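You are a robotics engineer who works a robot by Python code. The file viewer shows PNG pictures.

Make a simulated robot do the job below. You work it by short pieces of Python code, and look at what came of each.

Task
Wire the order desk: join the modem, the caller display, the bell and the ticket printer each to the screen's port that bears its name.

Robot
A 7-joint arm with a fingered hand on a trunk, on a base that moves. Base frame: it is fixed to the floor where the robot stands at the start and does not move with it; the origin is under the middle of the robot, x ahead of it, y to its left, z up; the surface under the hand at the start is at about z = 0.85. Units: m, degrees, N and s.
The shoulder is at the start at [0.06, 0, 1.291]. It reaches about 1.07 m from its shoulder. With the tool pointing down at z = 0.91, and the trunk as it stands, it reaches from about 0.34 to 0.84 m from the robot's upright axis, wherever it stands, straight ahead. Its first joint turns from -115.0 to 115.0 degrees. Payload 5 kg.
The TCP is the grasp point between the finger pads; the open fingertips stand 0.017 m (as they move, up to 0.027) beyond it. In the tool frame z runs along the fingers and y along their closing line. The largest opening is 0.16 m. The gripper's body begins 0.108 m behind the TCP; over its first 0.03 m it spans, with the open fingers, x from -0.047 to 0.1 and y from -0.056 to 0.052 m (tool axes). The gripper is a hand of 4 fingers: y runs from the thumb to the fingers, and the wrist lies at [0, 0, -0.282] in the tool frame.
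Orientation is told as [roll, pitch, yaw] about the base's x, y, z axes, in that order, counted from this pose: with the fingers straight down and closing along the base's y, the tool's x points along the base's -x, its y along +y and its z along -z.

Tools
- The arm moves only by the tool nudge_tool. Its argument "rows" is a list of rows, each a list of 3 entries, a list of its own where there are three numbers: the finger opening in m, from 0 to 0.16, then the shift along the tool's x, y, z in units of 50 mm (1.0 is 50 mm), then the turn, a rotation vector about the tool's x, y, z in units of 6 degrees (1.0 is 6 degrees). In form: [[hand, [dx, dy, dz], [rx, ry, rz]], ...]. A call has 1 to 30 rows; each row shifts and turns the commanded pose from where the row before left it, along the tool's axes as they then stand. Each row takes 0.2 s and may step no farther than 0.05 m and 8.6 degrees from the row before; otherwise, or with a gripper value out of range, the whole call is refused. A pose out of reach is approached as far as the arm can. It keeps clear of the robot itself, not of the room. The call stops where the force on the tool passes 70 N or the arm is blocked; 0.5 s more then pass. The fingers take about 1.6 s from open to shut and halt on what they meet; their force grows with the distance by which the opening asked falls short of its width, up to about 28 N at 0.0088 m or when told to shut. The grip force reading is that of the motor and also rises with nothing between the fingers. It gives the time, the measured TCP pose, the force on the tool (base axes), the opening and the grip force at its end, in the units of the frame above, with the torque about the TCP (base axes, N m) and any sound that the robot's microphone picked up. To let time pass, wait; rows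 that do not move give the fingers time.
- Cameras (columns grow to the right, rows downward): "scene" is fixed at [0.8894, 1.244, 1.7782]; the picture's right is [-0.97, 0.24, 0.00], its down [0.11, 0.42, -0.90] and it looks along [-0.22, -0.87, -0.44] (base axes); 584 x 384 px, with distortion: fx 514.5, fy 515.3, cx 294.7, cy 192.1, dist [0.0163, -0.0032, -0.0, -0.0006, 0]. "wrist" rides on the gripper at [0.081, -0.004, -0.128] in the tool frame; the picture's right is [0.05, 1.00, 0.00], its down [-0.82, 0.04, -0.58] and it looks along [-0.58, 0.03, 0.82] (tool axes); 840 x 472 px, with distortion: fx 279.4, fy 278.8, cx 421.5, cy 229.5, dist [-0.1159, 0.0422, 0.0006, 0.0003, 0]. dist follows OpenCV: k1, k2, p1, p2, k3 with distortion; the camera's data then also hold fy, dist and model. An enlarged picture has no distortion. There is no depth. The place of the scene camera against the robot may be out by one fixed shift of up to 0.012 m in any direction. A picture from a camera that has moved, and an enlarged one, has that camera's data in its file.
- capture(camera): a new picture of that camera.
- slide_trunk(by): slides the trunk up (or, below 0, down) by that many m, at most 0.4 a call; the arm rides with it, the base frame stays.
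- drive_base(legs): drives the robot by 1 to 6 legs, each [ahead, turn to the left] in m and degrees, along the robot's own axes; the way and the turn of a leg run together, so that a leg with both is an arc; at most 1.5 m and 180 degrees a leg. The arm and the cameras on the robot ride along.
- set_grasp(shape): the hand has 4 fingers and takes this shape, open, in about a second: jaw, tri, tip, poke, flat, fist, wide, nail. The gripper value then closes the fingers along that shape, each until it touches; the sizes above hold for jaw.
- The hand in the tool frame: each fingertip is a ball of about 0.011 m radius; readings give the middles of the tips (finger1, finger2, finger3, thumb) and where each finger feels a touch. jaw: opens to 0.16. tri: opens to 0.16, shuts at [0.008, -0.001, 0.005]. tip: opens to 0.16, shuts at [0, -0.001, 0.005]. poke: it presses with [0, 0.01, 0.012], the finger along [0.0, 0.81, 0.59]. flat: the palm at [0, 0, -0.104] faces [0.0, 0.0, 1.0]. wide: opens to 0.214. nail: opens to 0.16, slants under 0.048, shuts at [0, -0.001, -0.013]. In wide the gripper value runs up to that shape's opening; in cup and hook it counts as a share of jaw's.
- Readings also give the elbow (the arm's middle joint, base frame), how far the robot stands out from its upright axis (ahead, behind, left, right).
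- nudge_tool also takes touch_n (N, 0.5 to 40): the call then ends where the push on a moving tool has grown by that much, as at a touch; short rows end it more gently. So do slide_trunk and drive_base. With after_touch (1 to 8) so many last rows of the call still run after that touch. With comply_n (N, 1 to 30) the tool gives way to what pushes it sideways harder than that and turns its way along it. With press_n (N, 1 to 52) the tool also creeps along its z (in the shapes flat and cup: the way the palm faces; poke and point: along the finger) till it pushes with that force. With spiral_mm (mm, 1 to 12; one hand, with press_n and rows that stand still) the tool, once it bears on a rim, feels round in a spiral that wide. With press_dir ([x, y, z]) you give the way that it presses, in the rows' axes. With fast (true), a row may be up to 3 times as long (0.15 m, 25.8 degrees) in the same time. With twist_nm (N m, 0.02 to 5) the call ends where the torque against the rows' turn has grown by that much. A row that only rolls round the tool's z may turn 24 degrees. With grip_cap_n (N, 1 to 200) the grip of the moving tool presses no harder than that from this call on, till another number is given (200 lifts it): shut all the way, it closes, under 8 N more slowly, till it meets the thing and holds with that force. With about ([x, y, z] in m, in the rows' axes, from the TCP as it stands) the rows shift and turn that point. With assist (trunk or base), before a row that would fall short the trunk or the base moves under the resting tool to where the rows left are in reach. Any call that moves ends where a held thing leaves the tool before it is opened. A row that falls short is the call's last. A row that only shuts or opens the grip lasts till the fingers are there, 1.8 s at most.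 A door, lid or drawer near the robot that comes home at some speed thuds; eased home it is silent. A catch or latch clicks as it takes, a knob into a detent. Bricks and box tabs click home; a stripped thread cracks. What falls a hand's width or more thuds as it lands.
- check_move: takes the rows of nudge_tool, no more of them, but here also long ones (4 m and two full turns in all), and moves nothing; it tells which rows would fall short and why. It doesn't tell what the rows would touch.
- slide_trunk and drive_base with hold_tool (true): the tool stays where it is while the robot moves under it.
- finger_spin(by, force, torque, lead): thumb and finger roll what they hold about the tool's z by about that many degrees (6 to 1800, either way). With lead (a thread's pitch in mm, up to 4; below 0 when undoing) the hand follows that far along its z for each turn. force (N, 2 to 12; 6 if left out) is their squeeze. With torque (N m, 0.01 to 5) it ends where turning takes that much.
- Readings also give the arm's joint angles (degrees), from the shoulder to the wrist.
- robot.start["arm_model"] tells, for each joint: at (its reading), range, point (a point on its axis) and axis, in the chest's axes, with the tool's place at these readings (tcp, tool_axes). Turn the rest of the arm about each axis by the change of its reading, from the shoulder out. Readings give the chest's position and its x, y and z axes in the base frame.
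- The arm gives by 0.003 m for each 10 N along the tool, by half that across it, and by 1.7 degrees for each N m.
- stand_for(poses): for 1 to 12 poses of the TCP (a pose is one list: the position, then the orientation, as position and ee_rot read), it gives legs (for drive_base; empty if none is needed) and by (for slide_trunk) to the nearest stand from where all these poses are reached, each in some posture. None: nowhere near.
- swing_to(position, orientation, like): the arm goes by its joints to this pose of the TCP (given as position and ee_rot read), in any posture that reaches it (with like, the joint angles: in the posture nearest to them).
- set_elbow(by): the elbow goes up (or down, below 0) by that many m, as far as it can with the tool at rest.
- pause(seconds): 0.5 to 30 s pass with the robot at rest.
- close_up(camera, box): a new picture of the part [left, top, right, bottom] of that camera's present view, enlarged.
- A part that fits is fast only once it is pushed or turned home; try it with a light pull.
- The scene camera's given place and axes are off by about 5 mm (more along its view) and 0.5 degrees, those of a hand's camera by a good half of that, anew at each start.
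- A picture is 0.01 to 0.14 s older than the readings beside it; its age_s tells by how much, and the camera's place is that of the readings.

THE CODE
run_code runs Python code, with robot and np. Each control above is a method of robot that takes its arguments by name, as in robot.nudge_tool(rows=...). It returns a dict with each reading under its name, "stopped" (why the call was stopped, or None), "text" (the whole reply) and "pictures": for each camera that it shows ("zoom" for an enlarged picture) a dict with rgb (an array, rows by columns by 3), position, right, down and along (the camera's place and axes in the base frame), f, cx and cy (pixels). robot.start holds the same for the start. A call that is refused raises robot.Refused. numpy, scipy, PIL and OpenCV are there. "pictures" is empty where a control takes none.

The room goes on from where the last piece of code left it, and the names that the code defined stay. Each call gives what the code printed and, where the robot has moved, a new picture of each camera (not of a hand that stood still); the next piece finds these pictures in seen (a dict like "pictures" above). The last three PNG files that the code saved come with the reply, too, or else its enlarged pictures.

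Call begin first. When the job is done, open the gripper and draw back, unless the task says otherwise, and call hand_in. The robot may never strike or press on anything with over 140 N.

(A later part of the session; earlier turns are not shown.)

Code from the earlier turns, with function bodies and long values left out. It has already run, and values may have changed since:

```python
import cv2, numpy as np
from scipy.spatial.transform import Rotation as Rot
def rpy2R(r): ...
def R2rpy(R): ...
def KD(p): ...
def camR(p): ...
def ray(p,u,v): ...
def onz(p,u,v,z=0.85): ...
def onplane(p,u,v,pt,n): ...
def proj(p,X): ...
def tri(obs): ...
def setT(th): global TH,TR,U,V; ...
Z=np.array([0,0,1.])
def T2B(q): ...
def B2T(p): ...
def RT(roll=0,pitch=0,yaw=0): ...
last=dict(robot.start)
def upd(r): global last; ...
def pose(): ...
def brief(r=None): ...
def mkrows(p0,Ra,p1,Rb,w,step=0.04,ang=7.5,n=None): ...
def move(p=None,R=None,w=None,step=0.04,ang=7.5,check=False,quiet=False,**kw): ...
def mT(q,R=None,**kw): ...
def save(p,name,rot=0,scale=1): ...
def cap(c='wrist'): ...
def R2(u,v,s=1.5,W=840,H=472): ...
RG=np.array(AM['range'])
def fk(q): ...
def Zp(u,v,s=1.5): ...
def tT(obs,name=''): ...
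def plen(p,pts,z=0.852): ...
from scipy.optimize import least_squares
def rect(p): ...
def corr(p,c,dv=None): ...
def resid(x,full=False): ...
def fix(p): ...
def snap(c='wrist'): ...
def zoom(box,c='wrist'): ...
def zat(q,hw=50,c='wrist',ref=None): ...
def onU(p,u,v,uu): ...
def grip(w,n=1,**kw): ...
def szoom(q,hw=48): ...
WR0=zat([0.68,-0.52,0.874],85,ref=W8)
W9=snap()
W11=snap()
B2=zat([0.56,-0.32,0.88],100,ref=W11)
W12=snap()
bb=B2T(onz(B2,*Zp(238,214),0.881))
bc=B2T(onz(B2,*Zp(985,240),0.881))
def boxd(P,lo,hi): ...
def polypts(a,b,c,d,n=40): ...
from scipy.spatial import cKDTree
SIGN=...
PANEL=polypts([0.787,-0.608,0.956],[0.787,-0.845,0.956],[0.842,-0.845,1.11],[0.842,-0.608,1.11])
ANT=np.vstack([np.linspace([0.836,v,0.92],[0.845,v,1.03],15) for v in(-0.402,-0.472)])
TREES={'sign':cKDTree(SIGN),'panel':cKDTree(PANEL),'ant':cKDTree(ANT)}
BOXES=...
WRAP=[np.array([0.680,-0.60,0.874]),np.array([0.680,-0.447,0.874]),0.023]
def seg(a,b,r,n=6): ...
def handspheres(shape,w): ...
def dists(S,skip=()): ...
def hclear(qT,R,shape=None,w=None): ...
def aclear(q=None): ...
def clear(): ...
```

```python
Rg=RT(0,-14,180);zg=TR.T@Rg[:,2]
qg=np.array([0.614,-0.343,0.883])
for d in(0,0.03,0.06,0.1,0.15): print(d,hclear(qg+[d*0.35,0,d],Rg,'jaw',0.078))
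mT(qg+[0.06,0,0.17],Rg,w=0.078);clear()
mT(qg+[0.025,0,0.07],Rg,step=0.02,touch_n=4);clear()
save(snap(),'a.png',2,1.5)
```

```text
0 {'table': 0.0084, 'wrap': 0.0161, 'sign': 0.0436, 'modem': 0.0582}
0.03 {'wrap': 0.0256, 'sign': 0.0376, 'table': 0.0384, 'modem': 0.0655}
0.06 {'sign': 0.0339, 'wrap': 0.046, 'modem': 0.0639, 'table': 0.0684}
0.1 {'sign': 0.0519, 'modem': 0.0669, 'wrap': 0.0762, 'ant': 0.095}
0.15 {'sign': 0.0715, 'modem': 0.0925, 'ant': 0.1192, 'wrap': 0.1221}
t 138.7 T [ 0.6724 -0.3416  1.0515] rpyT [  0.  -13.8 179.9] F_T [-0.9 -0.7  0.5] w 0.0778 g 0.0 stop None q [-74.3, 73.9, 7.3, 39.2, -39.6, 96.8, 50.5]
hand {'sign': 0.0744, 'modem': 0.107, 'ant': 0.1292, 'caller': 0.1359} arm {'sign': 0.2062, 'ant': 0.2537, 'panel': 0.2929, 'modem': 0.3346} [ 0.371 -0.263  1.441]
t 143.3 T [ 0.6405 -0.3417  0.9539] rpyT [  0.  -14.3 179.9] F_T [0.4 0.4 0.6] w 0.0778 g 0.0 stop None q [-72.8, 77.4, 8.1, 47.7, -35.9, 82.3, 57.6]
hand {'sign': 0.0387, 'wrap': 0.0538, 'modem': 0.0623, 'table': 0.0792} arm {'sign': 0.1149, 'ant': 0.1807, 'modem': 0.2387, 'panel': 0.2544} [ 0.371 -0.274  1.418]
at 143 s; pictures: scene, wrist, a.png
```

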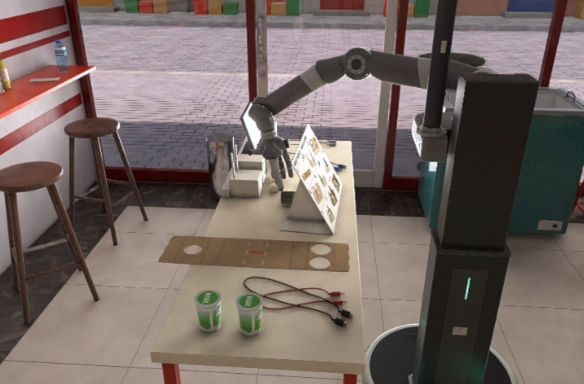

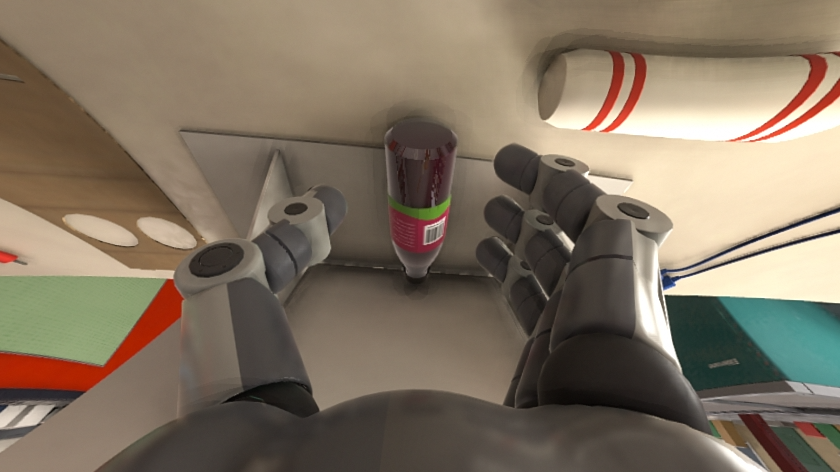

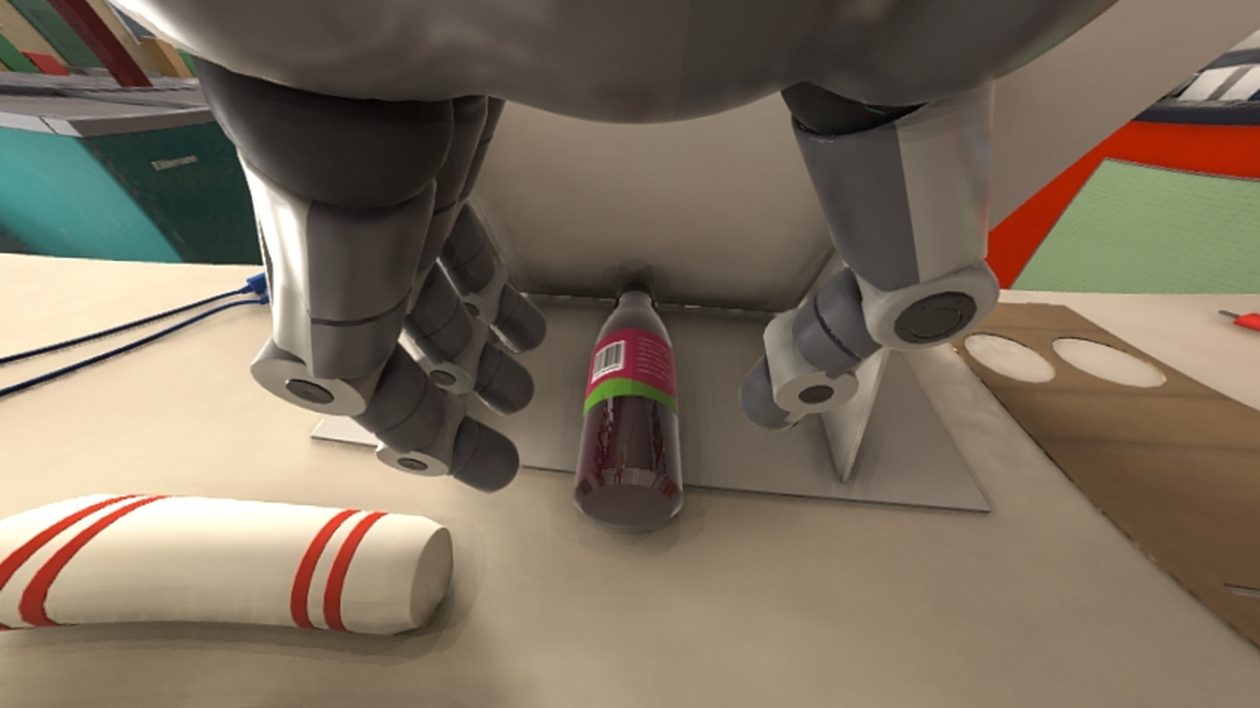

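```python
mT(qg+[0.008,0,0.025],Rg,step=0.02,touch_n=4);clear()
mT(qg+[-0.002,0,0.0],Rg,step=0.01,touch_n=4);clear()
def shut(cap,tries=6,w=0.0):
    r=grip(w,2,grip_cap_n=cap)
    for i in range(tries):
        if r['gripper_force']>min(cap,27)*0.85: break
        r=grip(w,4)
    r=grip(w,3)
    print('w',r['width'],'g',r['gripper_force'],'tips',r['fingertips'],'touch',r.get('touch'),'F',B2T(r['contact_force']).round(1))
    return r
shut(200)
save(snap(),'a.png',2,1.5)
```

```text
t 145.7 T [ 0.6216 -0.3424  0.9055] rpyT [ -0.2 -13.9 179.8] F_T [-0.4 -0.3 -0.4] w 0.0778 g 0.1 stop None q [-71.9, 79.4, 8.4, 51.7, -34.2, 74.7, 61.0]
hand {'wrap': 0.0223, 'table': 0.0308, 'sign': 0.0386, 'modem': 0.0662} arm {'sign': 0.0705, 'ant': 0.1584, 'modem': 0.1952, 'caller': 0.2202} [ 0.371 -0.28   1.404]
t 147.0 T [ 0.6119 -0.3433  0.8833] rpyT [  -0.1  -13.8 -179.8] F_T [0.2 0.2 0.9] w 0.0778 g 0.0 stop None q [-71.5, 80.5, 8.4, 53.0, -33.8, 71.6, 61.8]
hand {'table': 0.0087, 'wrap': 0.0173, 'sign': 0.0412, 'modem': 0.059} arm {'sign': 0.0529, 'ant': 0.1523, 'modem': 0.1774, 'caller': 0.2058} [ 0.371 -0.282  1.397]
w 0.0481 g 28.5 tips [[0.0295, 0.0334, 0.006], [-0.0001, 0.0356, 0.0064], [-0.0298, 0.0338, 0.0062], [-0.0003, -0.0365, 0.0043]] touch [[0.0301, 0.0255, 0.0045], [-0.0005, 0.0279, 0.0053], [-0.0293, 0.0273, 0.0077], [0.0011, -0.0271, 0.0053]] F [-0.3 -0.4 -0.2]
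at 150 s; pictures: scene, wrist, a.png
```

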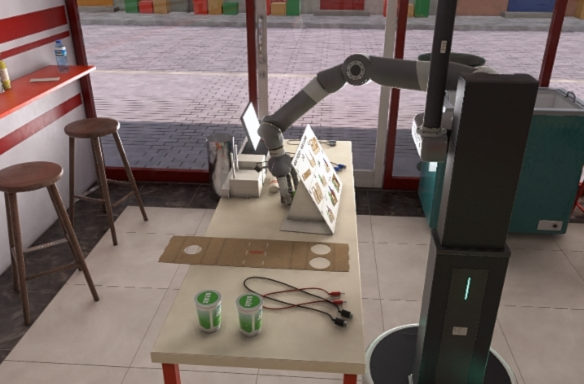

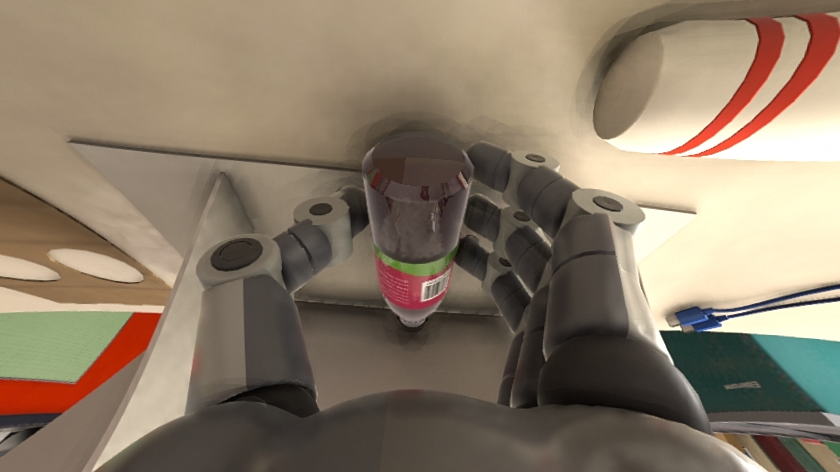

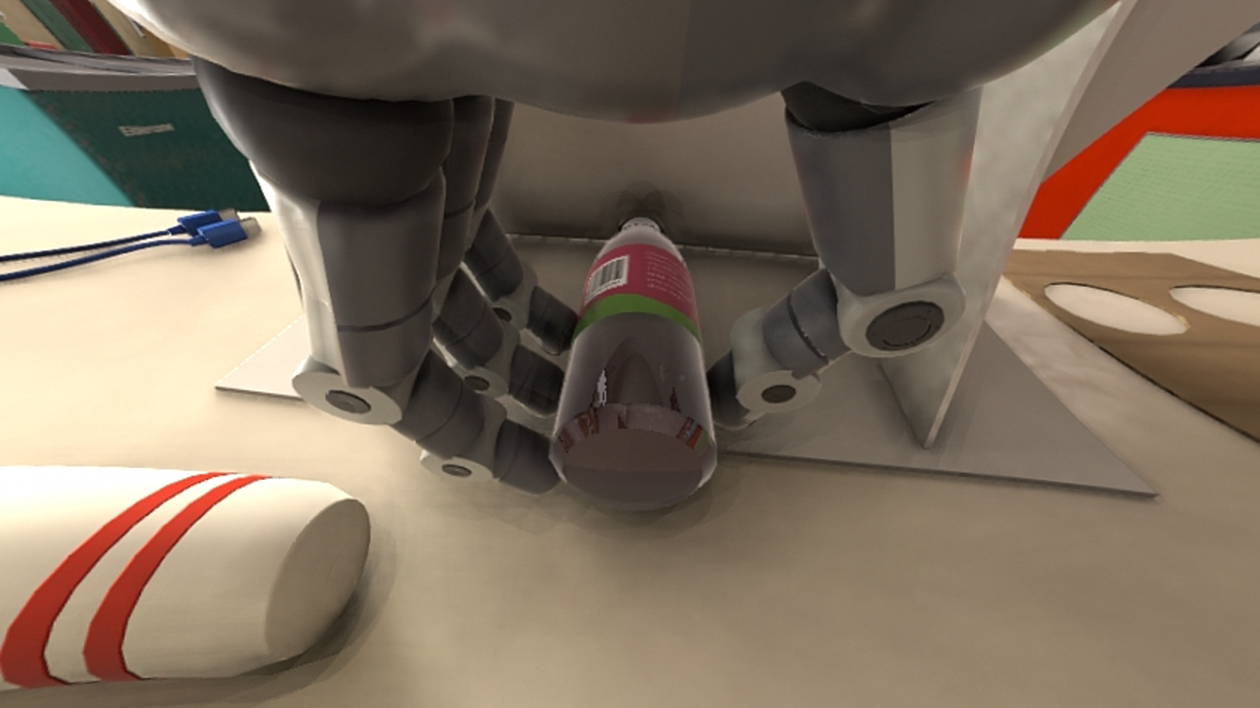

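```python
mT(qg+[-0.002,0,0.003],Rg,step=0.003)
mT(qg+[0.05,0.02,0.003],Rg,check=True)
mT(qg+[0.05,0.02,0.003],Rg,step=0.004);clear()
save(snap(),'a.png',2,1.5)
```

```text
t 150.3 T [ 0.6118 -0.3436  0.887 ] rpyT [  0.5 -13.8 179.8] F_T [ 0.2 -0.  -1.9] w 0.0481 g 27.6 stop None q [-71.8, 80.0, 8.1, 53.6, -33.7, 71.2, 62.7]
    touch: [[0.0302, 0.025, 0.0039], [-0.0002, 0.0268, 0.0053], [-0.0305, 0.0263, 0.0079], [0.0011, -0.0275, 0.0059]]
every row is in reach
fingertips at the last pose, as now bent (base frame): [[0.543, -0.556, 0.874], [0.515, -0.549, 0.881], [0.488, -0.538, 0.889], [0.538, -0.481, 0.884]]
t 154.3 T [ 0.6638 -0.324   0.8862] rpyT [ -0.1 -14.4 179.9] F_T [ 0.2 -0.5 -4. ] w 0.0481 g 28.0 stop None q [-76.6, 93.3, 6.4, 24.9, -36.7, 90.7, 53.6]
    touch: [[0.0302, 0.0253, 0.004], [-0.0002, 0.0276, 0.0046], [-0.0295, 0.0259, 0.0078], [0.0013, -0.0277, 0.005]]
hand {'table': 0.0114, 'modem': 0.021, 'wrap': 0.0388, 'sign': 0.0768} arm {'sign': 0.0674, 'ant': 0.1235, 'modem': 0.1759, 'caller': 0.2137} [ 0.376 -0.25   1.31 ]
at 154 s; pictures: scene, wrist, a.png
```

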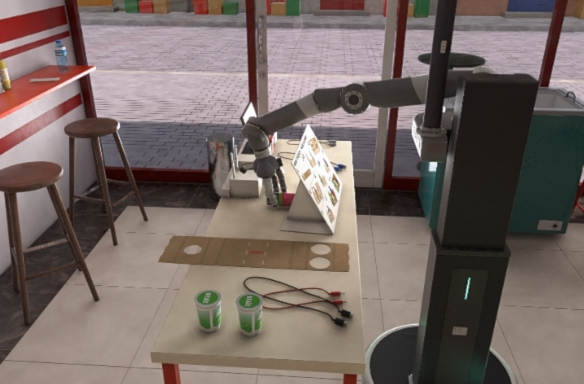

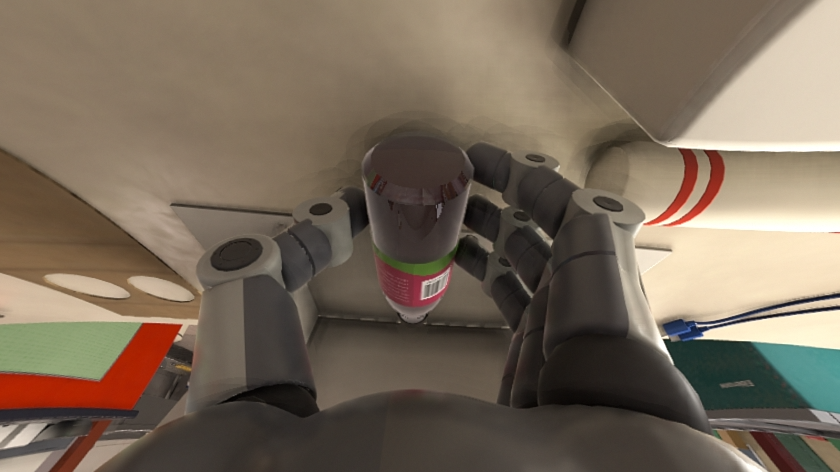

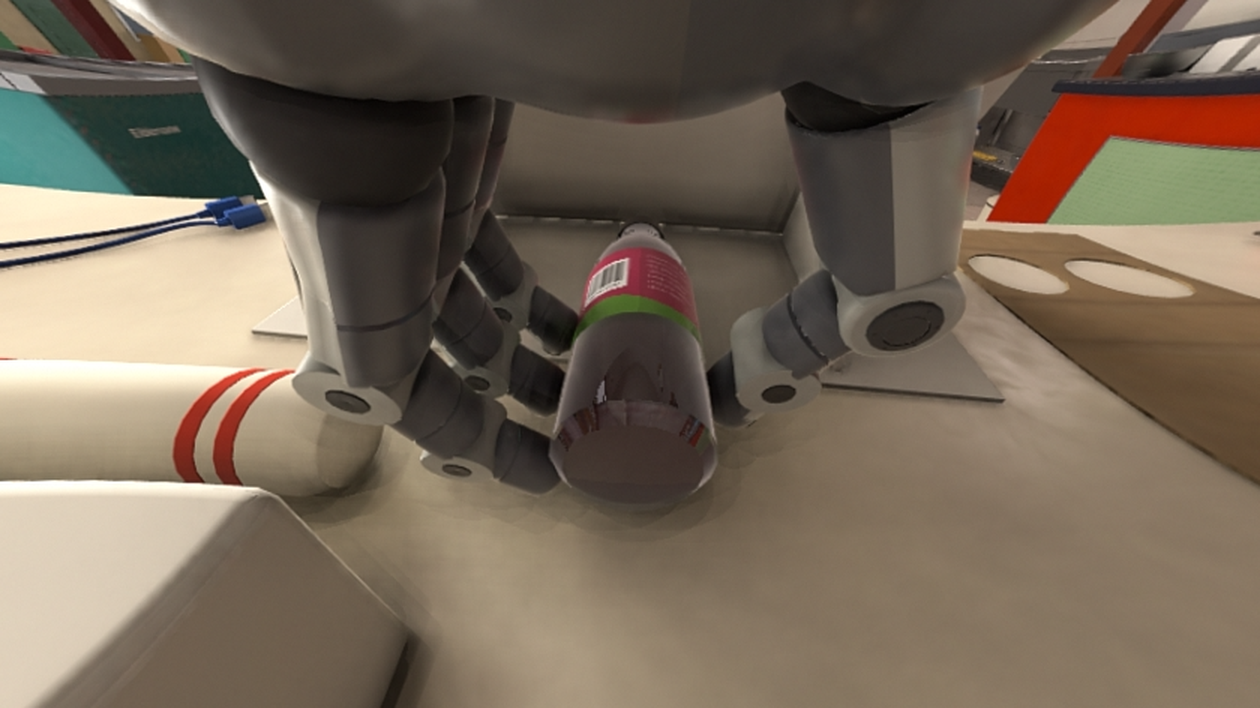

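```python
p,R=pose();R_b=R.copy()
axb=R.T@(-U)  # bottle axis in tool frame
cb=np.array([0,-0.001,0.005])
def botsph(qT,R):
    a=TR.T@R@axb;c=np.array(qT)+TR.T@R@cb
    return np.array([np.r_[c+a*s,r] for s,r in[(-0.02,.03),(0,.028),(0.03,.028),(0.06,.028),(0.09,.027),(0.12,.02),(0.145,.018)]])
path=[([0.675,-0.315,0.905],(0,-10,180)),([0.70,-0.30,0.925],(0,-3,180)),([0.735,-0.29,0.93],(0,0,180)),([0.742,-0.24,0.93],(0,0,210)),([0.735,-0.18,0.93],(0,0,240)),([0.72,-0.14,0.92],(0,-5,270)),([0.72,-0.14,0.895],(0,-14,270))]
for q,o in path: print(hclear(q,RT(*o),'jaw',0.05),dists(botsph(q,RT(*o))))
for q,o in path:
    r=mT(q,RT(*o),step=0.006,ang=2.5);clear()
    if r['stopped'] or 'short' in r['text']: print(r['text']);break
save(snap(),'a.png',2,1.5)
```

```text
{'modem': 0.0239, 'table': 0.0324, 'wrap': 0.0542, 'sign': 0.0745} {'table': 0.0162, 'sign': 0.0574, 'modem': 0.0585, 'wrap': 0.0836}
{'modem': 0.0251, 'table': 0.0559, 'sign': 0.0714, 'wrap': 0.0786} {'table': 0.0233, 'sign': 0.0564, 'modem': 0.062, 'wrap': 0.1026}
{'modem': 0.0346, 'table': 0.0625, 'ant': 0.0764, 'wrap': 0.091} {'table': 0.0209, 'sign': 0.054, 'modem': 0.0691, 'ant': 0.1098}
{'table': 0.0625, 'modem': 0.0755, 'sign': 0.1066, 'ant': 0.1145} {'table': 0.0209, 'sign': 0.0679, 'modem': 0.1022, 'wrap': 0.1096}
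{'table': 0.0625, 'sign': 0.0937, 'modem': 0.1429, 'ant': 0.1643} {'table': 0.0209, 'sign': 0.0727, 'modem': 0.0988, 'wrap': 0.1063}
{'table': 0.0499, 'sign': 0.0827, 'modem': 0.2053, 'ant': 0.2282} {'table': 0.0233, 'modem': 0.0891, 'sign': 0.0927, 'wrap': 0.1281}
{'table': 0.0204, 'sign': 0.0941, 'modem': 0.2063, 'ant': 0.2305} {'table': 0.0103, 'modem': 0.0864, 'sign': 0.0894, 'wrap': 0.1252}
t 155.6 T [ 0.6743 -0.3121  0.9066] rpyT [ -0.3 -10.  179.9] F_T [ 0.8  1.  -2.5] w 0.0481 g 27.5 stop None q [-75.5, 84.5, 8.6, 39.8, -33.6, 78.1, 60.4]
    touch: [[0.0304, 0.025, 0.0044], [-0.0004, 0.0276, 0.0053], [-0.0296, 0.0262, 0.0081], [0.0014, -0.0267, 0.0051]]
hand {'modem': 0.0264, 'table': 0.0338, 'wrap': 0.0582, 'sign': 0.0729} arm {'sign': 0.0918, 'ant': 0.1499, 'modem': 0.2014, 'caller': 0.2375} [ 0.379 -0.257  1.369]
t 157.2 T [ 0.7002 -0.3004  0.9258] rpyT [   0.4   -3.2 -179.8] F_T [ 0.1  0.1 -3.4] w 0.0479 g 28.1 stop None q [-74.8, 78.3, 11.5, 48.5, -33.1, 67.2, 67.0]
    touch: [[0.03, 0.0249, 0.0047], [-0.0006, 0.0266, 0.0052], [-0.0305, 0.0263, 0.0083], [0.0013, -0.0274, 0.0049]]
hand {'modem': 0.0259, 'table': 0.0569, 'sign': 0.0717, 'wrap': 0.0798} arm {'sign': 0.1055, 'ant': 0.1773, 'modem': 0.2294, 'caller': 0.2658} [ 0.377 -0.26   1.406]
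t 159.1 T [ 0.7333 -0.291   0.9302] rpyT [  -0.3    0.3 -179.7] F_T [ 0.6 -0.1 -3.9] w 0.0479 g 28.3 stop None q [-76.1, 81.7, 12.1, 40.6, -32.6, 68.7, 65.7]
    touch: [[0.0304, 0.025, 0.0045], [-0.0002, 0.0274, 0.0052], [-0.0299, 0.0261, 0.008], [0.0014, -0.0269, 0.006]]
hand {'modem': 0.0347, 'table': 0.0624, 'ant': 0.0774, 'wrap': 0.0905} arm {'sign': 0.1169, 'ant': 0.1745, 'modem': 0.2343, 'caller': 0.2724} [ 0.38  -0.251  1.383]
t 161.9 T [ 0.7424 -0.2393  0.9297] rpyT [   0.3    0.1 -150.2] F_T [-0.1  0.1 -4.2] w 0.0479 g 27.9 stop None q [-79.3, 82.1, 15.2, 40.2, -36.9, 69.3, 41.6]
    touch: [[0.0303, 0.0251, 0.0039], [-0.0003, 0.0273, 0.0065], [-0.03, 0.0262, 0.0087], [0.001, -0.0269, 0.0059]]
hand {'table': 0.0623, 'modem': 0.0771, 'sign': 0.1063, 'ant': 0.1158} arm {'sign': 0.1188, 'ant': 0.2004, 'modem': 0.2559, 'table': 0.2965} [ 0.386 -0.228  1.381]
t 165.0 T [ 0.7359 -0.1802  0.9295] rpyT [   0.    0. -120.] F_T [ 0.2 -0.2 -3.9] w 0.0479 g 27.8 stop None q [-81.6, 80.3, 18.9, 45.2, -40.5, 66.9, 18.9]
    touch: [[0.0301, 0.0254, 0.0047], [-0.0002, 0.027, 0.0062], [-0.0304, 0.0261, 0.0073], [0.0006, -0.0274, 0.006]]
hand {'table': 0.062, 'sign': 0.0947, 'modem': 0.1432, 'ant': 0.1642} arm {'sign': 0.1167, 'ant': 0.2399, 'modem': 0.285, 'table': 0.2956} [ 0.388 -0.211  1.394]
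t 168.0 T [ 0.7205 -0.1397  0.9211] rpyT [ -0.2  -5.1 -90. ] F_T [-0.2 -0.1 -3.4] w 0.0477 g 28.1 stop None q [-85.9, 78.8, 19.1, 50.3, -47.0, 64.9, -0.3]
    touch: [[0.0297, 0.0251, 0.0045], [-0.0008, 0.0272, 0.0067], [-0.0301, 0.0259, 0.0082], [0.0016, -0.027, 0.0059]]
hand {'table': 0.0508, 'sign': 0.0834, 'modem': 0.2056, 'ant': 0.2287} arm {'sign': 0.0981, 'table': 0.2864, 'ant': 0.2907, 'modem': 0.3214} [ 0.389 -0.181  1.404]
t 169.5 T [ 0.7189 -0.1405  0.8941] rpyT [  0.3 -14.  -90.3] F_T [-0.6 -0.5 -3.9] w 0.0477 g 28.1 stop None q [-92.3, 82.8, 13.2, 45.7, -51.1, 66.9, 5.2]
    touch: [[0.0297, 0.0245, 0.0036], [-0.0005, 0.027, 0.0064], [-0.0301, 0.026, 0.0084], [0.0013, -0.0269, 0.0061]]
hand {'table': 0.0197, 'sign': 0.0929, 'modem': 0.2057, 'ant': 0.2306} arm {'sign': 0.0847, 'table': 0.2533, 'ant': 0.3139, 'modem': 0.3323} [ 0.39  -0.142  1.376]
at 169 s; pictures: scene, wrist, a.png
```

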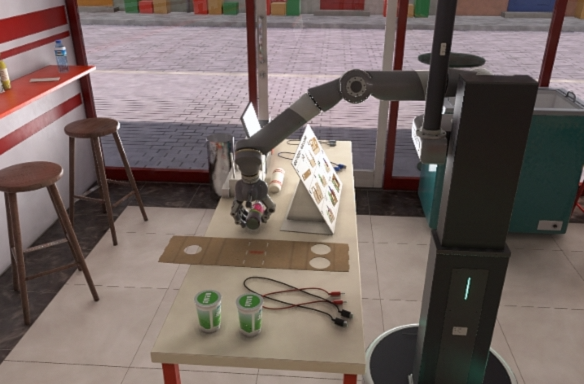

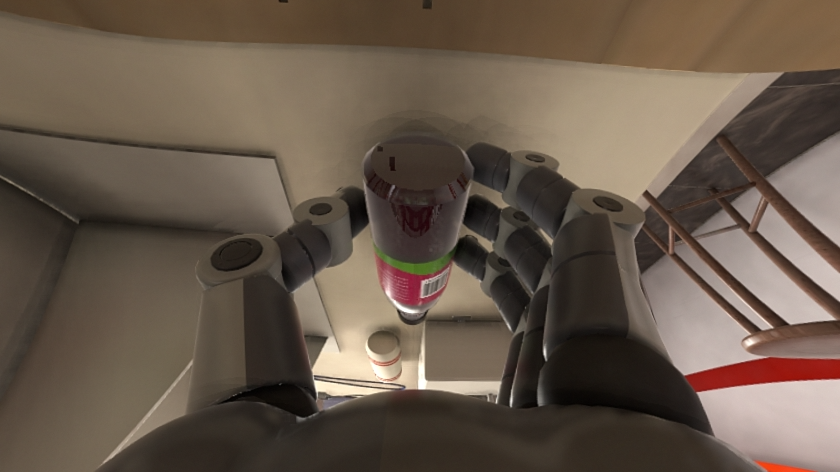

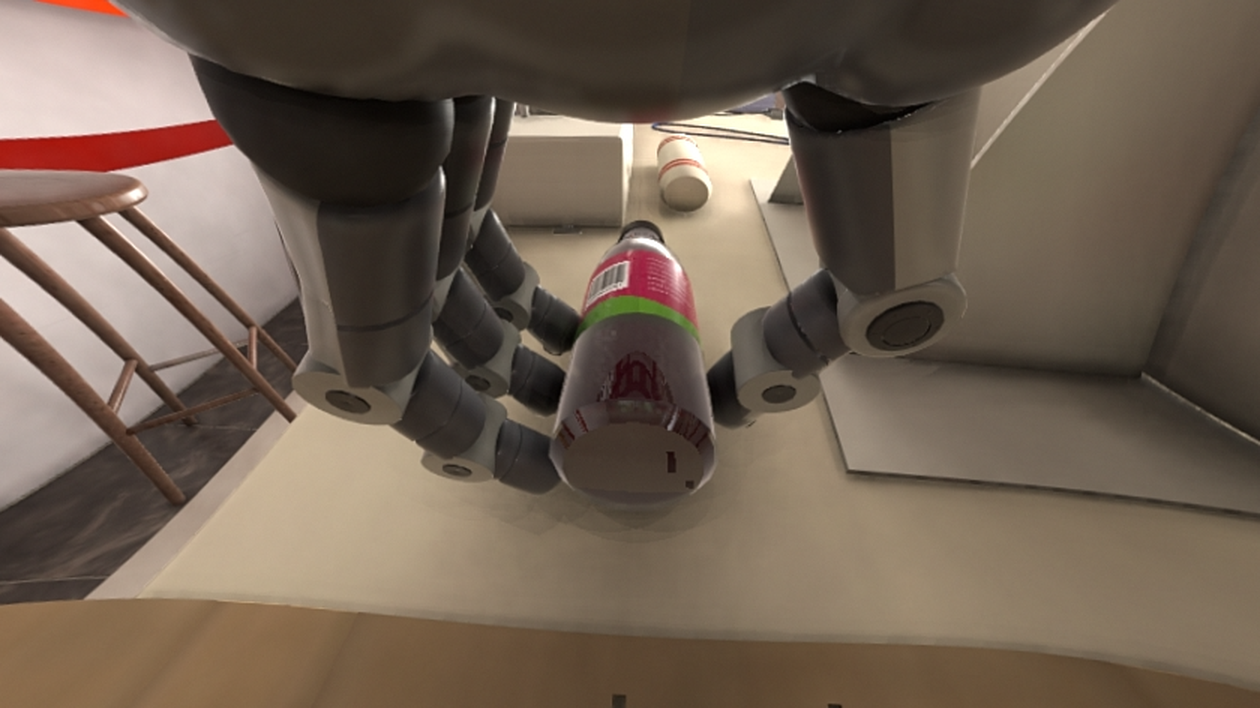

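```python
mT([0.72,-0.14,0.874],RT(0,-14,270),step=0.002,touch_n=3)
grip(0.056,2);grip(0.076,3)
p,R=pose();q=B2T(p)
mT(q+[0,0,0.05],step=0.015)
Rg=RT(0,28,270)
mT([0.72,-0.185,0.94],Rg,step=0.02,ang=5);clear()
W13=snap();save(W13,'a.png',2,1.5)
```

```text
t 171.6 T [ 0.7185 -0.1395  0.8849] rpyT [ -0.2 -14.  -89.6] F_T [-0.3  1.1 -2.3] w 0.0479 g 27.8 stop stopped in row 8: the force on the tool changed by as much as was asked; the commanded pose now lies on the row's line, as far along as the tool got q [-92.6, 84.7, 13.2, 43.3, -51.1, 67.8, 3.7]
    touch: [[0.0301, 0.0245, 0.0038], [-0.0001, 0.0279, 0.0065], [-0.03, 0.026, 0.0076], [0.0008, -0.0263, 0.0059]]
t 175.9 T [ 0.7197 -0.14    0.9336] rpyT [ -0.2 -14.  -89.6] F_T [ 1.2  0.6 -0.2] w 0.0754 g 0.1 stop None q [-92.0, 78.5, 13.1, 48.6, -50.7, 69.1, 3.3]
t 178.3 T [ 0.721  -0.1845  0.9412] rpyT [  0.1  28.4 -90.3] F_T [ 0.5 -0.3  0.9] w 0.0754 g 0.0 stop None q [-65.3, 86.7, 37.0, 42.1, -32.2, 74.1, -33.4]
hand {'sign': 0.0538, 'table': 0.0603, 'modem': 0.1316, 'ant': 0.1374} arm {'sign': 0.0884, 'ant': 0.1527, 'modem': 0.2049, 'caller': 0.2382} [ 0.364 -0.307  1.356]
at 178 s; pictures: scene, wrist, a.png
```

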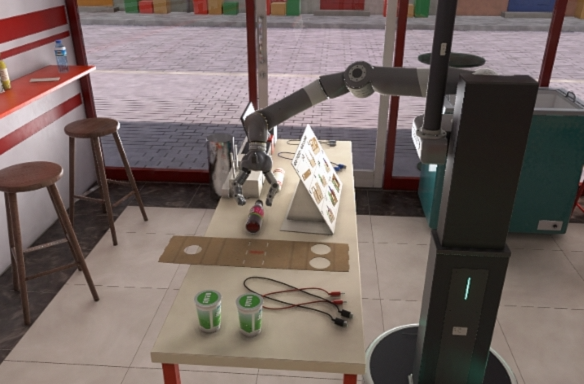

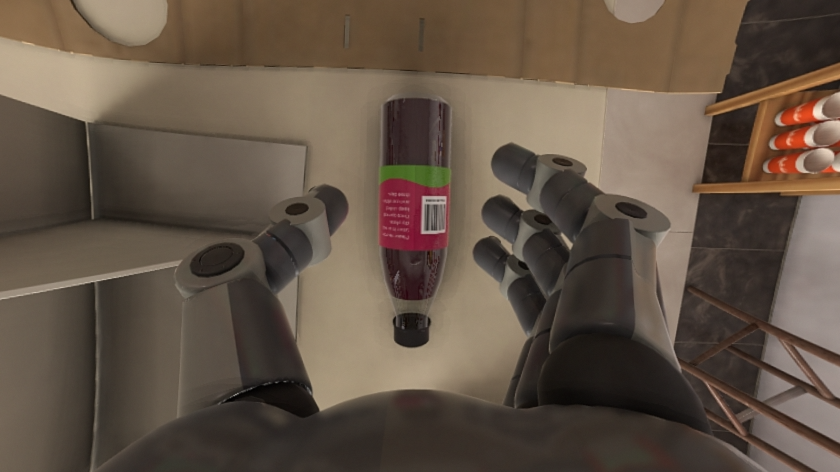

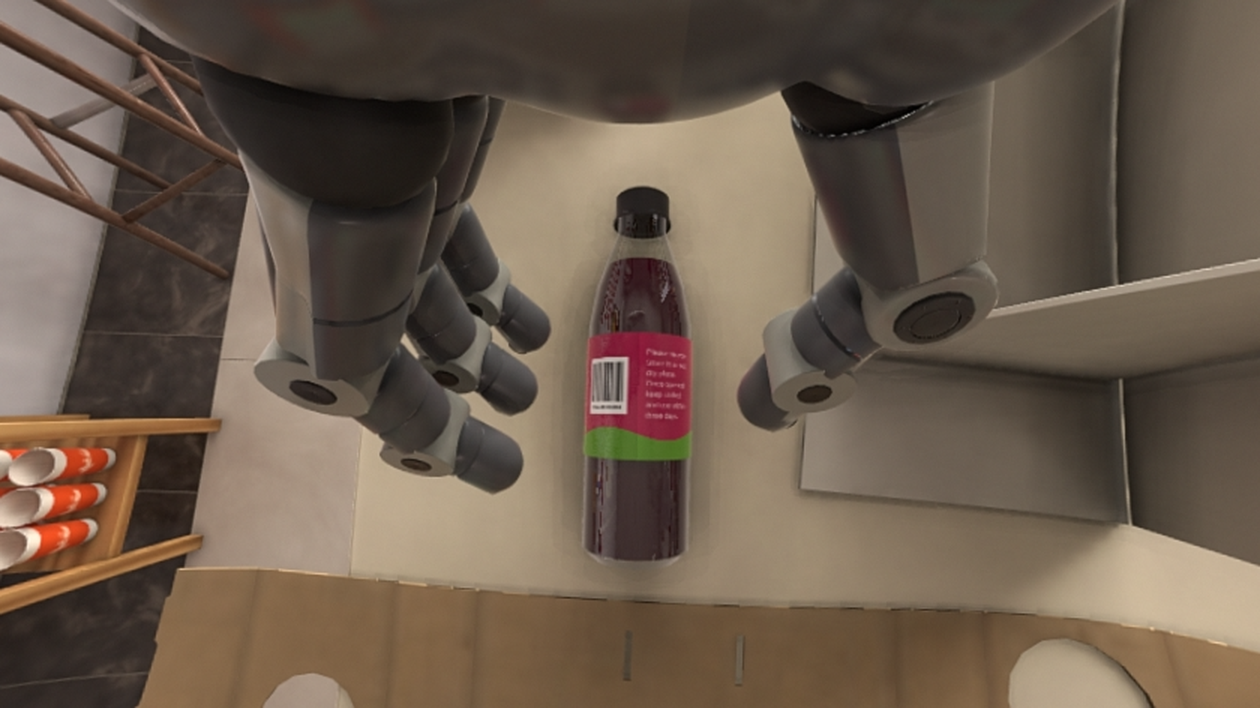

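```python
def ik(qT,R,q0=None):
    q0=np.array(last['joint angles'] if q0 is None else q0,float)
    C=np.array(last['chest axes']).T;c=np.array(last['chest position'])
    pt=C.T@(T2B(qT)-c);Rt=C.T@R
    def f(q):
        p,Rq,_=fk(q);return np.r_[(p-pt)*1000,Rot.from_matrix(Rt.T@Rq).as_rotvec()*300,(q-q0)*0.02]
    s=least_squares(f,np.clip(q0,RG[:,0]+.01,RG[:,1]-.01),bounds=(RG[:,0],RG[:,1]));return s.x,np.linalg.norm(s.fun[:6])
def plan(path,shape=None,w=None):
    q=None
    for qT,R in path:
        q,e=ik(qT,R,q);print(np.round(qT,3),'err %.1f'%e,q.round(0),'H',hclear(qT,R,shape,w),'A',aclear(q)[0])
b0=B2T(onz(W13,*R2(636,556),0.8775));b1=B2T(onz(W13,*R2(643,192),0.8775));print(b0,b1,np.linalg.norm(b0-b1),np.degrees(np.arctan2(*(b1-b0)[[1,0]])))
r=upd(robot.set_elbow(by=0.1));brief();clear()
plan([([0.72,-0.18,0.883],RT(0,28,270)),([0.72,-0.18,0.95],RT(0,28,270)),([0.72,-0.18,0.96],RT(0,0,270)),([0.72,-0.18,0.96],RT(0,-30,270)),([0.72,-0.18,0.96],RT(0,-62,270)),([0.72,-0.18,0.925],RT(0,-62,270))],'jaw',0.076)
```

```text
[ 0.7171 -0.1024  0.8775] [ 0.7205 -0.2963  0.8775] 0.19385122481544512 -88.97854255872468
t 179.5 T [ 0.7211 -0.1849  0.9404] rpyT [  0.1  28.4 -90.3] F_T [-0.9 -0.3 -0.1] w 0.0754 g 0.1 stop None q [-71.0, 86.3, 20.9, 39.5, -13.6, 74.0, -40.4]
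hand {'sign': 0.0537, 'table': 0.0595, 'modem': 0.1308, 'ant': 0.1368} arm {'sign': 0.0925, 'ant': 0.1518, 'modem': 0.2038, 'caller': 0.2368} [ 0.373 -0.28   1.37 ]
[ 0.72  -0.18   0.883] err 0.0 [-73.  95.  20.  29. -14.  76. -42.] H {'table': 0.0022, 'sign': 0.0378, 'modem': 0.0954, 'ant': 0.1351} A {'sign': 0.044, 'ant': 0.1195, 'modem': 0.1535, 'caller': 0.202}
[ 0.72 -0.18  0.95] err 0.0 [-71.  84.  21.  42. -13.  73. -40.] H {'sign': 0.0558, 'table': 0.0692, 'modem': 0.1424, 'ant': 0.1444} A {'sign': 0.103, 'ant': 0.1633, 'modem': 0.217, 'caller': 0.2501}
[ 0.72 -0.18  0.96] err 0.0 [-87.  74.   5.  53. -23.  62. -15.] H {'sign': 0.068, 'table': 0.0925, 'modem': 0.1688, 'ant': 0.1843} A {'sign': 0.123, 'ant': 0.2662, 'modem': 0.312, 'table': 0.3267}
[ 0.72 -0.18  0.96] err 0.0 [-106.   82.  -14.   45.  -38.   73.    2.] H {'sign': 0.0765, 'table': 0.0784, 'modem': 0.1725, 'ant': 0.1947} A {'sign': 0.1232, 'table': 0.289, 'ant': 0.3563, 'modem': 0.3804}
[ 0.72 -0.18  0.96] err 18.7 [-112.  106.  -32.   12.  -57.  106.   -4.] H {'table': 0.0695, 'sign': 0.0793, 'modem': 0.1852, 'ant': 0.2039} A {'sign': 0.1227, 'table': 0.1869, 'modem': 0.4195, 'ant': 0.4272}
[ 0.72  -0.18   0.925] err 28.3 [-112.  108.  -32.   12.  -57.  102.   -1.] H {'table': 0.0345, 'sign': 0.0722, 'modem': 0.1783, 'ant': 0.203} A {'sign': 0.1151, 'table': 0.158, 'modem': 0.4075, 'ant': 0.4237}
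at 180 s; pictures: scene, wrist
```

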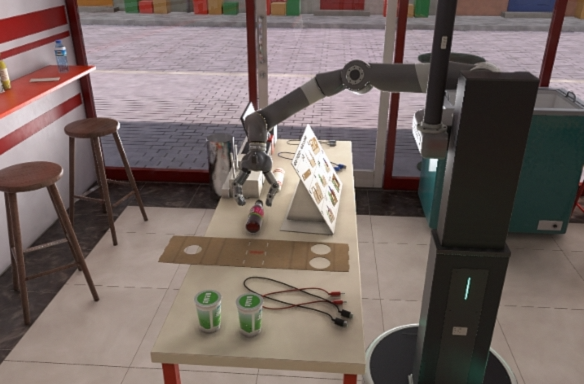

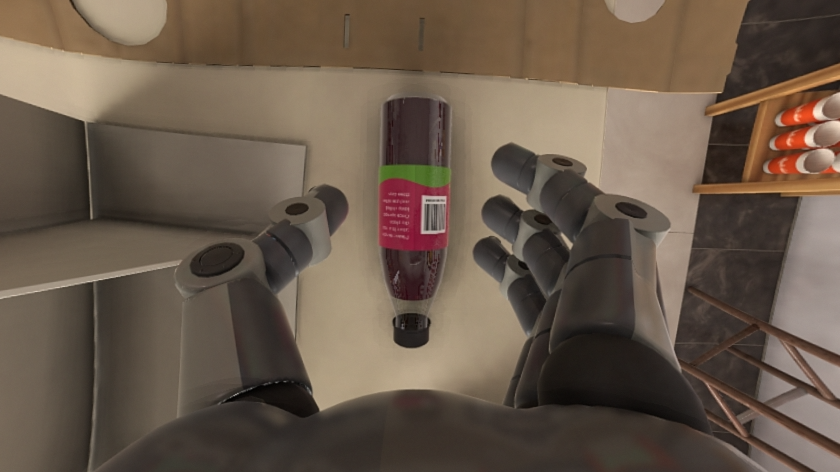

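```python
qg=np.array([0.7185,-0.178,0.8835])
path=[(qg,RT(0,26,271)),([0.72,-0.18,0.95],RT(0,26,271)),([0.72,-0.18,0.96],RT(0,0,280)),([0.72,-0.17,0.96],RT(0,-30,292)),([0.73,-0.17,0.96],RT(0,-64,302)),([0.73,-0.17,0.925],RT(0,-64,302))]
plan(path,'jaw',0.076)
mT(qg+[0,0,0.02],RT(0,26,271),step=0.02,touch_n=4);clear()
mT(qg,RT(0,26,271),step=0.007,touch_n=4);clear()
shut(200)
save(snap(),'a.png',2,1.5)
```

```text
[ 0.718 -0.178  0.884] err 0.0 [-74.  94.  20.  31. -15.  74. -41.] H {'table': 0.0035, 'sign': 0.0377, 'modem': 0.1026, 'ant': 0.141} A {'sign': 0.0503, 'ant': 0.1272, 'modem': 0.1619, 'caller': 0.2133}
[ 0.72 -0.18  0.95] err 0.0 [-72.  84.  20.  43. -14.  73. -39.] H {'sign': 0.0565, 'table': 0.07, 'modem': 0.1476, 'ant': 0.1483} A {'sign': 0.1076, 'ant': 0.1691, 'modem': 0.2236, 'caller': 0.259}
[ 0.72 -0.18  0.96] err 0.0 [-86.  74.   7.  53. -25.  62. -24.] H {'sign': 0.0642, 'table': 0.0925, 'modem': 0.1775, 'ant': 0.1947} A {'sign': 0.123, 'ant': 0.2662, 'modem': 0.312, 'table': 0.3267}
[ 0.72 -0.17  0.96] err 0.0 [-108.   73.  -13.   65.  -39.   49.   -0.] H {'sign': 0.0568, 'table': 0.0784, 'modem': 0.1995, 'ant': 0.221} A {'sign': 0.09, 'table': 0.289, 'ant': 0.3747, 'modem': 0.3859}
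[ 0.73 -0.17  0.96] err 0.0 [-112.   82.   -4.   66. -101.   70.   34.] H {'sign': 0.0624, 'table': 0.067, 'modem': 0.1867, 'wrap': 0.2272} A {'sign': 0.1155, 'table': 0.1686, 'modem': 0.4177, 'ant': 0.4493}
[ 0.73  -0.17   0.925] err 0.0 [-112.   87.   -4.   61. -101.   70.   34.] H {'table': 0.032, 'sign': 0.0555, 'modem': 0.1844, 'wrap': 0.2182} A {'sign': 0.1178, 'table': 0.1335, 'modem': 0.4075, 'wrap': 0.4405}
t 182.1 T [ 0.7174 -0.1774  0.9035] rpyT [  0.1  25.7 -89.1] F_T [ 0.1 -0.5  1.1] w 0.0754 g 0.0 stop None q [-73.1, 90.0, 19.9, 36.3, -14.6, 72.3, -39.7]
hand {'table': 0.0237, 'sign': 0.0421, 'modem': 0.1163, 'ant': 0.1439} arm {'sign': 0.0678, 'ant': 0.1389, 'modem': 0.18, 'caller': 0.2263} [ 0.375 -0.267  1.345]
t 183.3 T [ 0.7204 -0.1784  0.8831] rpyT [ -0.1  25.8 -88.5] F_T [-0.1  0.3 -0.3] w 0.0754 g 0.0 stop None q [-74.4, 94.7, 19.5, 29.2, -15.4, 75.5, -41.6]
hand {'table': 0.0031, 'sign': 0.0396, 'modem': 0.1021, 'ant': 0.1395} arm {'sign': 0.0489, 'ant': 0.125, 'modem': 0.161, 'caller': 0.2123} [ 0.373 -0.257  1.314]
w 0.0469 g 28.6 tips [[0.0304, 0.0333, 0.0062], [0.0004, 0.0351, 0.0056], [-0.0296, 0.033, 0.0056], [0.0006, -0.0347, 0.0046]] touch [[0.0295, 0.0251, 0.0081], [-0.0004, 0.0279, 0.0073], [-0.0295, 0.0247, 0.0052], [-0.0012, -0.0261, 0.0073]] F [ 1.2  0.6 -0.4]
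at 186 s; pictures: scene, wrist, a.png
```

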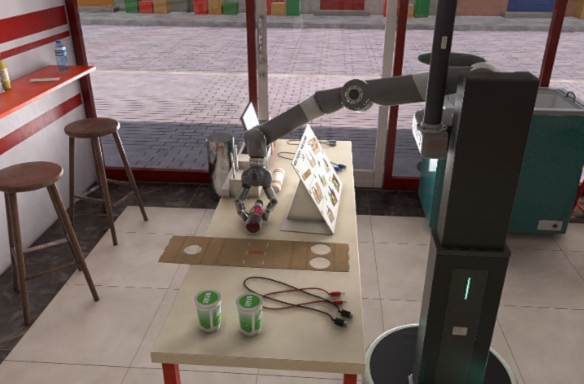

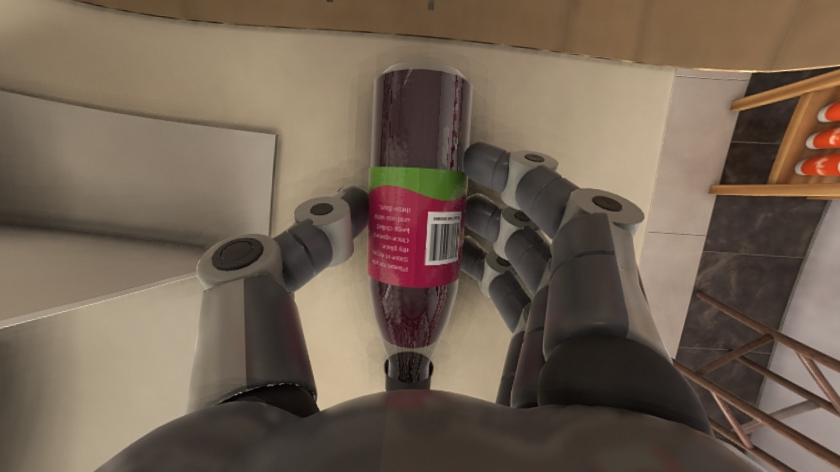

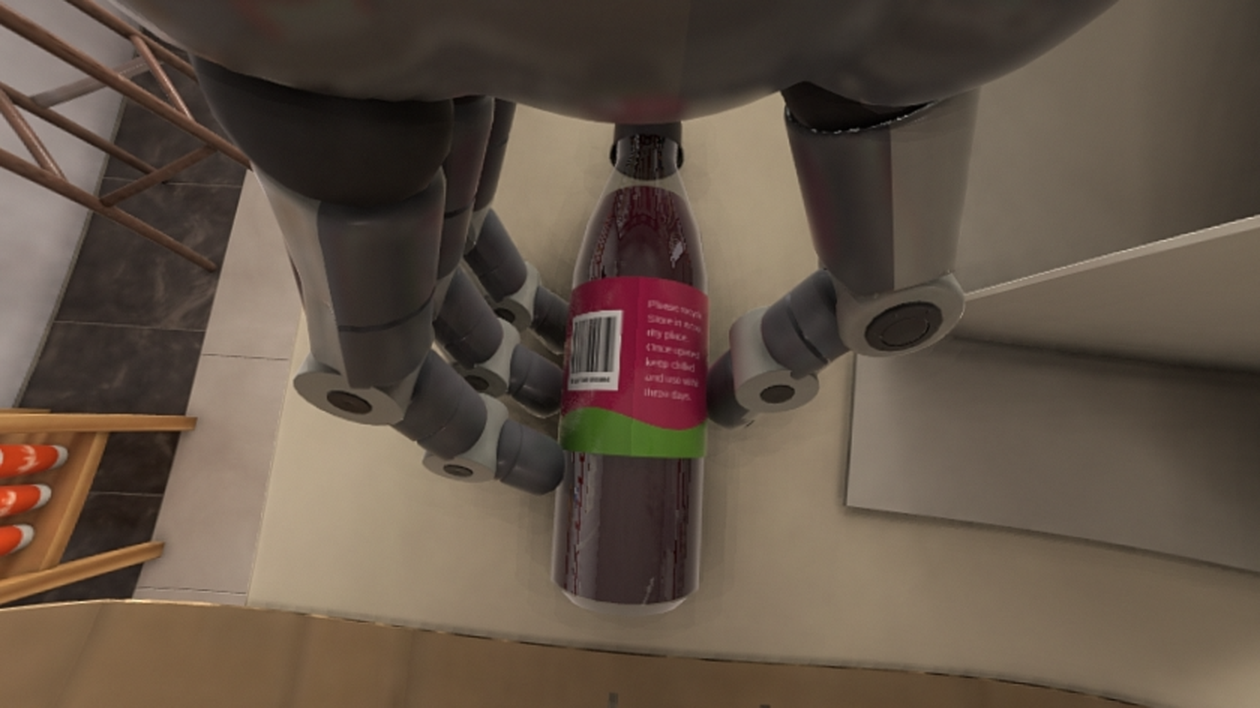

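```python
p,R=pose();axb=R.T@T2B([0.017,-1,0]);axb/=np.linalg.norm(axb)
def upright(R):
    a=R@axb;k=np.cross(a,Z);return Rot.from_rotvec(k/np.linalg.norm(k)*np.arccos(a@Z)).as_matrix()@R
Rf=upright(RT(0,-64,302));print(R2rpy(TR.T@Rf))
path=[([0.72,-0.18,0.93],RT(0,26,271)),([0.72,-0.18,0.945],RT(0,0,280)),([0.72,-0.17,0.95],RT(0,-30,292)),([0.73,-0.17,0.95],RT(0,-48,298)),([0.73,-0.17,0.945],Rf)]
for q,R in path:
    r=mT(q,R,step=0.006,ang=2.5);clear()
    if r['stopped'] or 'short' in r['text']: print(r['text']);break
s=szoom([0.73,-0.17,0.94],55);save(s,'c.png',0,1.5)
save(snap(),'a.png',2,1.5)
```

```text
[ -1.3042 -64.095  -56.8273]
t 188.1 T [ 0.7208 -0.1792  0.9262] rpyT [  0.   26.  -89.2] F_T [ 0.4 -0.2 -3.2] w 0.047 g 28.1 stop None q [-72.1, 85.7, 20.3, 40.8, -14.9, 72.3, -38.9]
    touch: [[0.0288, 0.0247, 0.0071], [0.0001, 0.0283, 0.0074], [-0.0303, 0.025, 0.0046], [-0.001, -0.0256, 0.0062]]
hand {'table': 0.0462, 'sign': 0.0586, 'modem': 0.1296, 'ant': 0.1425} arm {'sign': 0.0881, 'ant': 0.1528, 'modem': 0.2017, 'caller': 0.2422} [ 0.376 -0.272  1.368]
t 191.0 T [ 0.7195 -0.1824  0.9472] rpyT [  0.1   0.2 -80.4] F_T [ 0.5  0.2 -2.8] w 0.047 g 28.2 stop None q [-85.4, 75.1, 7.4, 53.1, -25.2, 61.0, -23.5]
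    touch: [[0.0295, 0.0257, 0.0089], [-0.0004, 0.0285, 0.0071], [-0.0303, 0.0248, 0.0051], [-0.0014, -0.026, 0.0061]]
hand {'sign': 0.0672, 'table': 0.0797, 'modem': 0.171, 'ant': 0.1925} arm {'sign': 0.1141, 'ant': 0.2557, 'modem': 0.2991, 'table': 0.3127} [ 0.386 -0.192  1.438]
t 196.0 T [ 0.7185 -0.1686  0.9519] rpyT [ -0.2 -29.9 -67.8] F_T [-0.5 -0.5 -3.3] w 0.0471 g 27.7 stop None q [-93.1, 73.6, 14.5, 64.4, -75.8, 60.5, 10.3]
    touch: [[0.0298, 0.0251, 0.0088], [0.0, 0.0284, 0.0064], [-0.03, 0.0256, 0.0053], [-0.0018, -0.0269, 0.006]]
hand {'sign': 0.0569, 'table': 0.0702, 'modem': 0.1966, 'ant': 0.2216} arm {'sign': 0.0862, 'table': 0.2798, 'ant': 0.3727, 'modem': 0.3819} [ 0.383 -0.136  1.45 ]
t 198.8 T [ 0.7304 -0.1696  0.9499] rpyT [ -0.1 -48.1 -61.9] F_T [-0.2 -0.3 -4.1] w 0.0469 g 27.7 stop None q [-94.1, 78.9, 20.9, 65.9, -109.4, 73.9, 22.5]
    touch: [[0.0292, 0.025, 0.0087], [-0.0008, 0.0278, 0.007], [-0.0303, 0.0249, 0.005], [-0.001, -0.0265, 0.0062]]
hand {'table': 0.0622, 'sign': 0.0666, 'modem': 0.1931, 'ant': 0.2252} arm {'sign': 0.0926, 'table': 0.2243, 'modem': 0.4024, 'ant': 0.4151} [ 0.385 -0.125  1.416]
t 200.6 T [ 0.7285 -0.1711  0.9437] rpyT [ -0.6 -64.1 -57.4] F_T [ 0.1 -0.7 -3.1] w 0.0469 g 27.8 stop None q [-103.2, 84.2, 10.8, 64.5, -118.8, 80.5, 30.8]
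    touch: [[0.0285, 0.0249, 0.0092], [0.0005, 0.0274, 0.007], [-0.0294, 0.0256, 0.0041], [-0.001, -0.0256, 0.0056]]
hand {'table': 0.0504, 'sign': 0.0652, 'modem': 0.1887, 'wrap': 0.2295} arm {'sign': 0.1103, 'table': 0.1534, 'modem': 0.4127, 'wrap': 0.447} [ 0.378 -0.071  1.378]
at 201 s; pictures: scene, wrist, c.png, a.png
```

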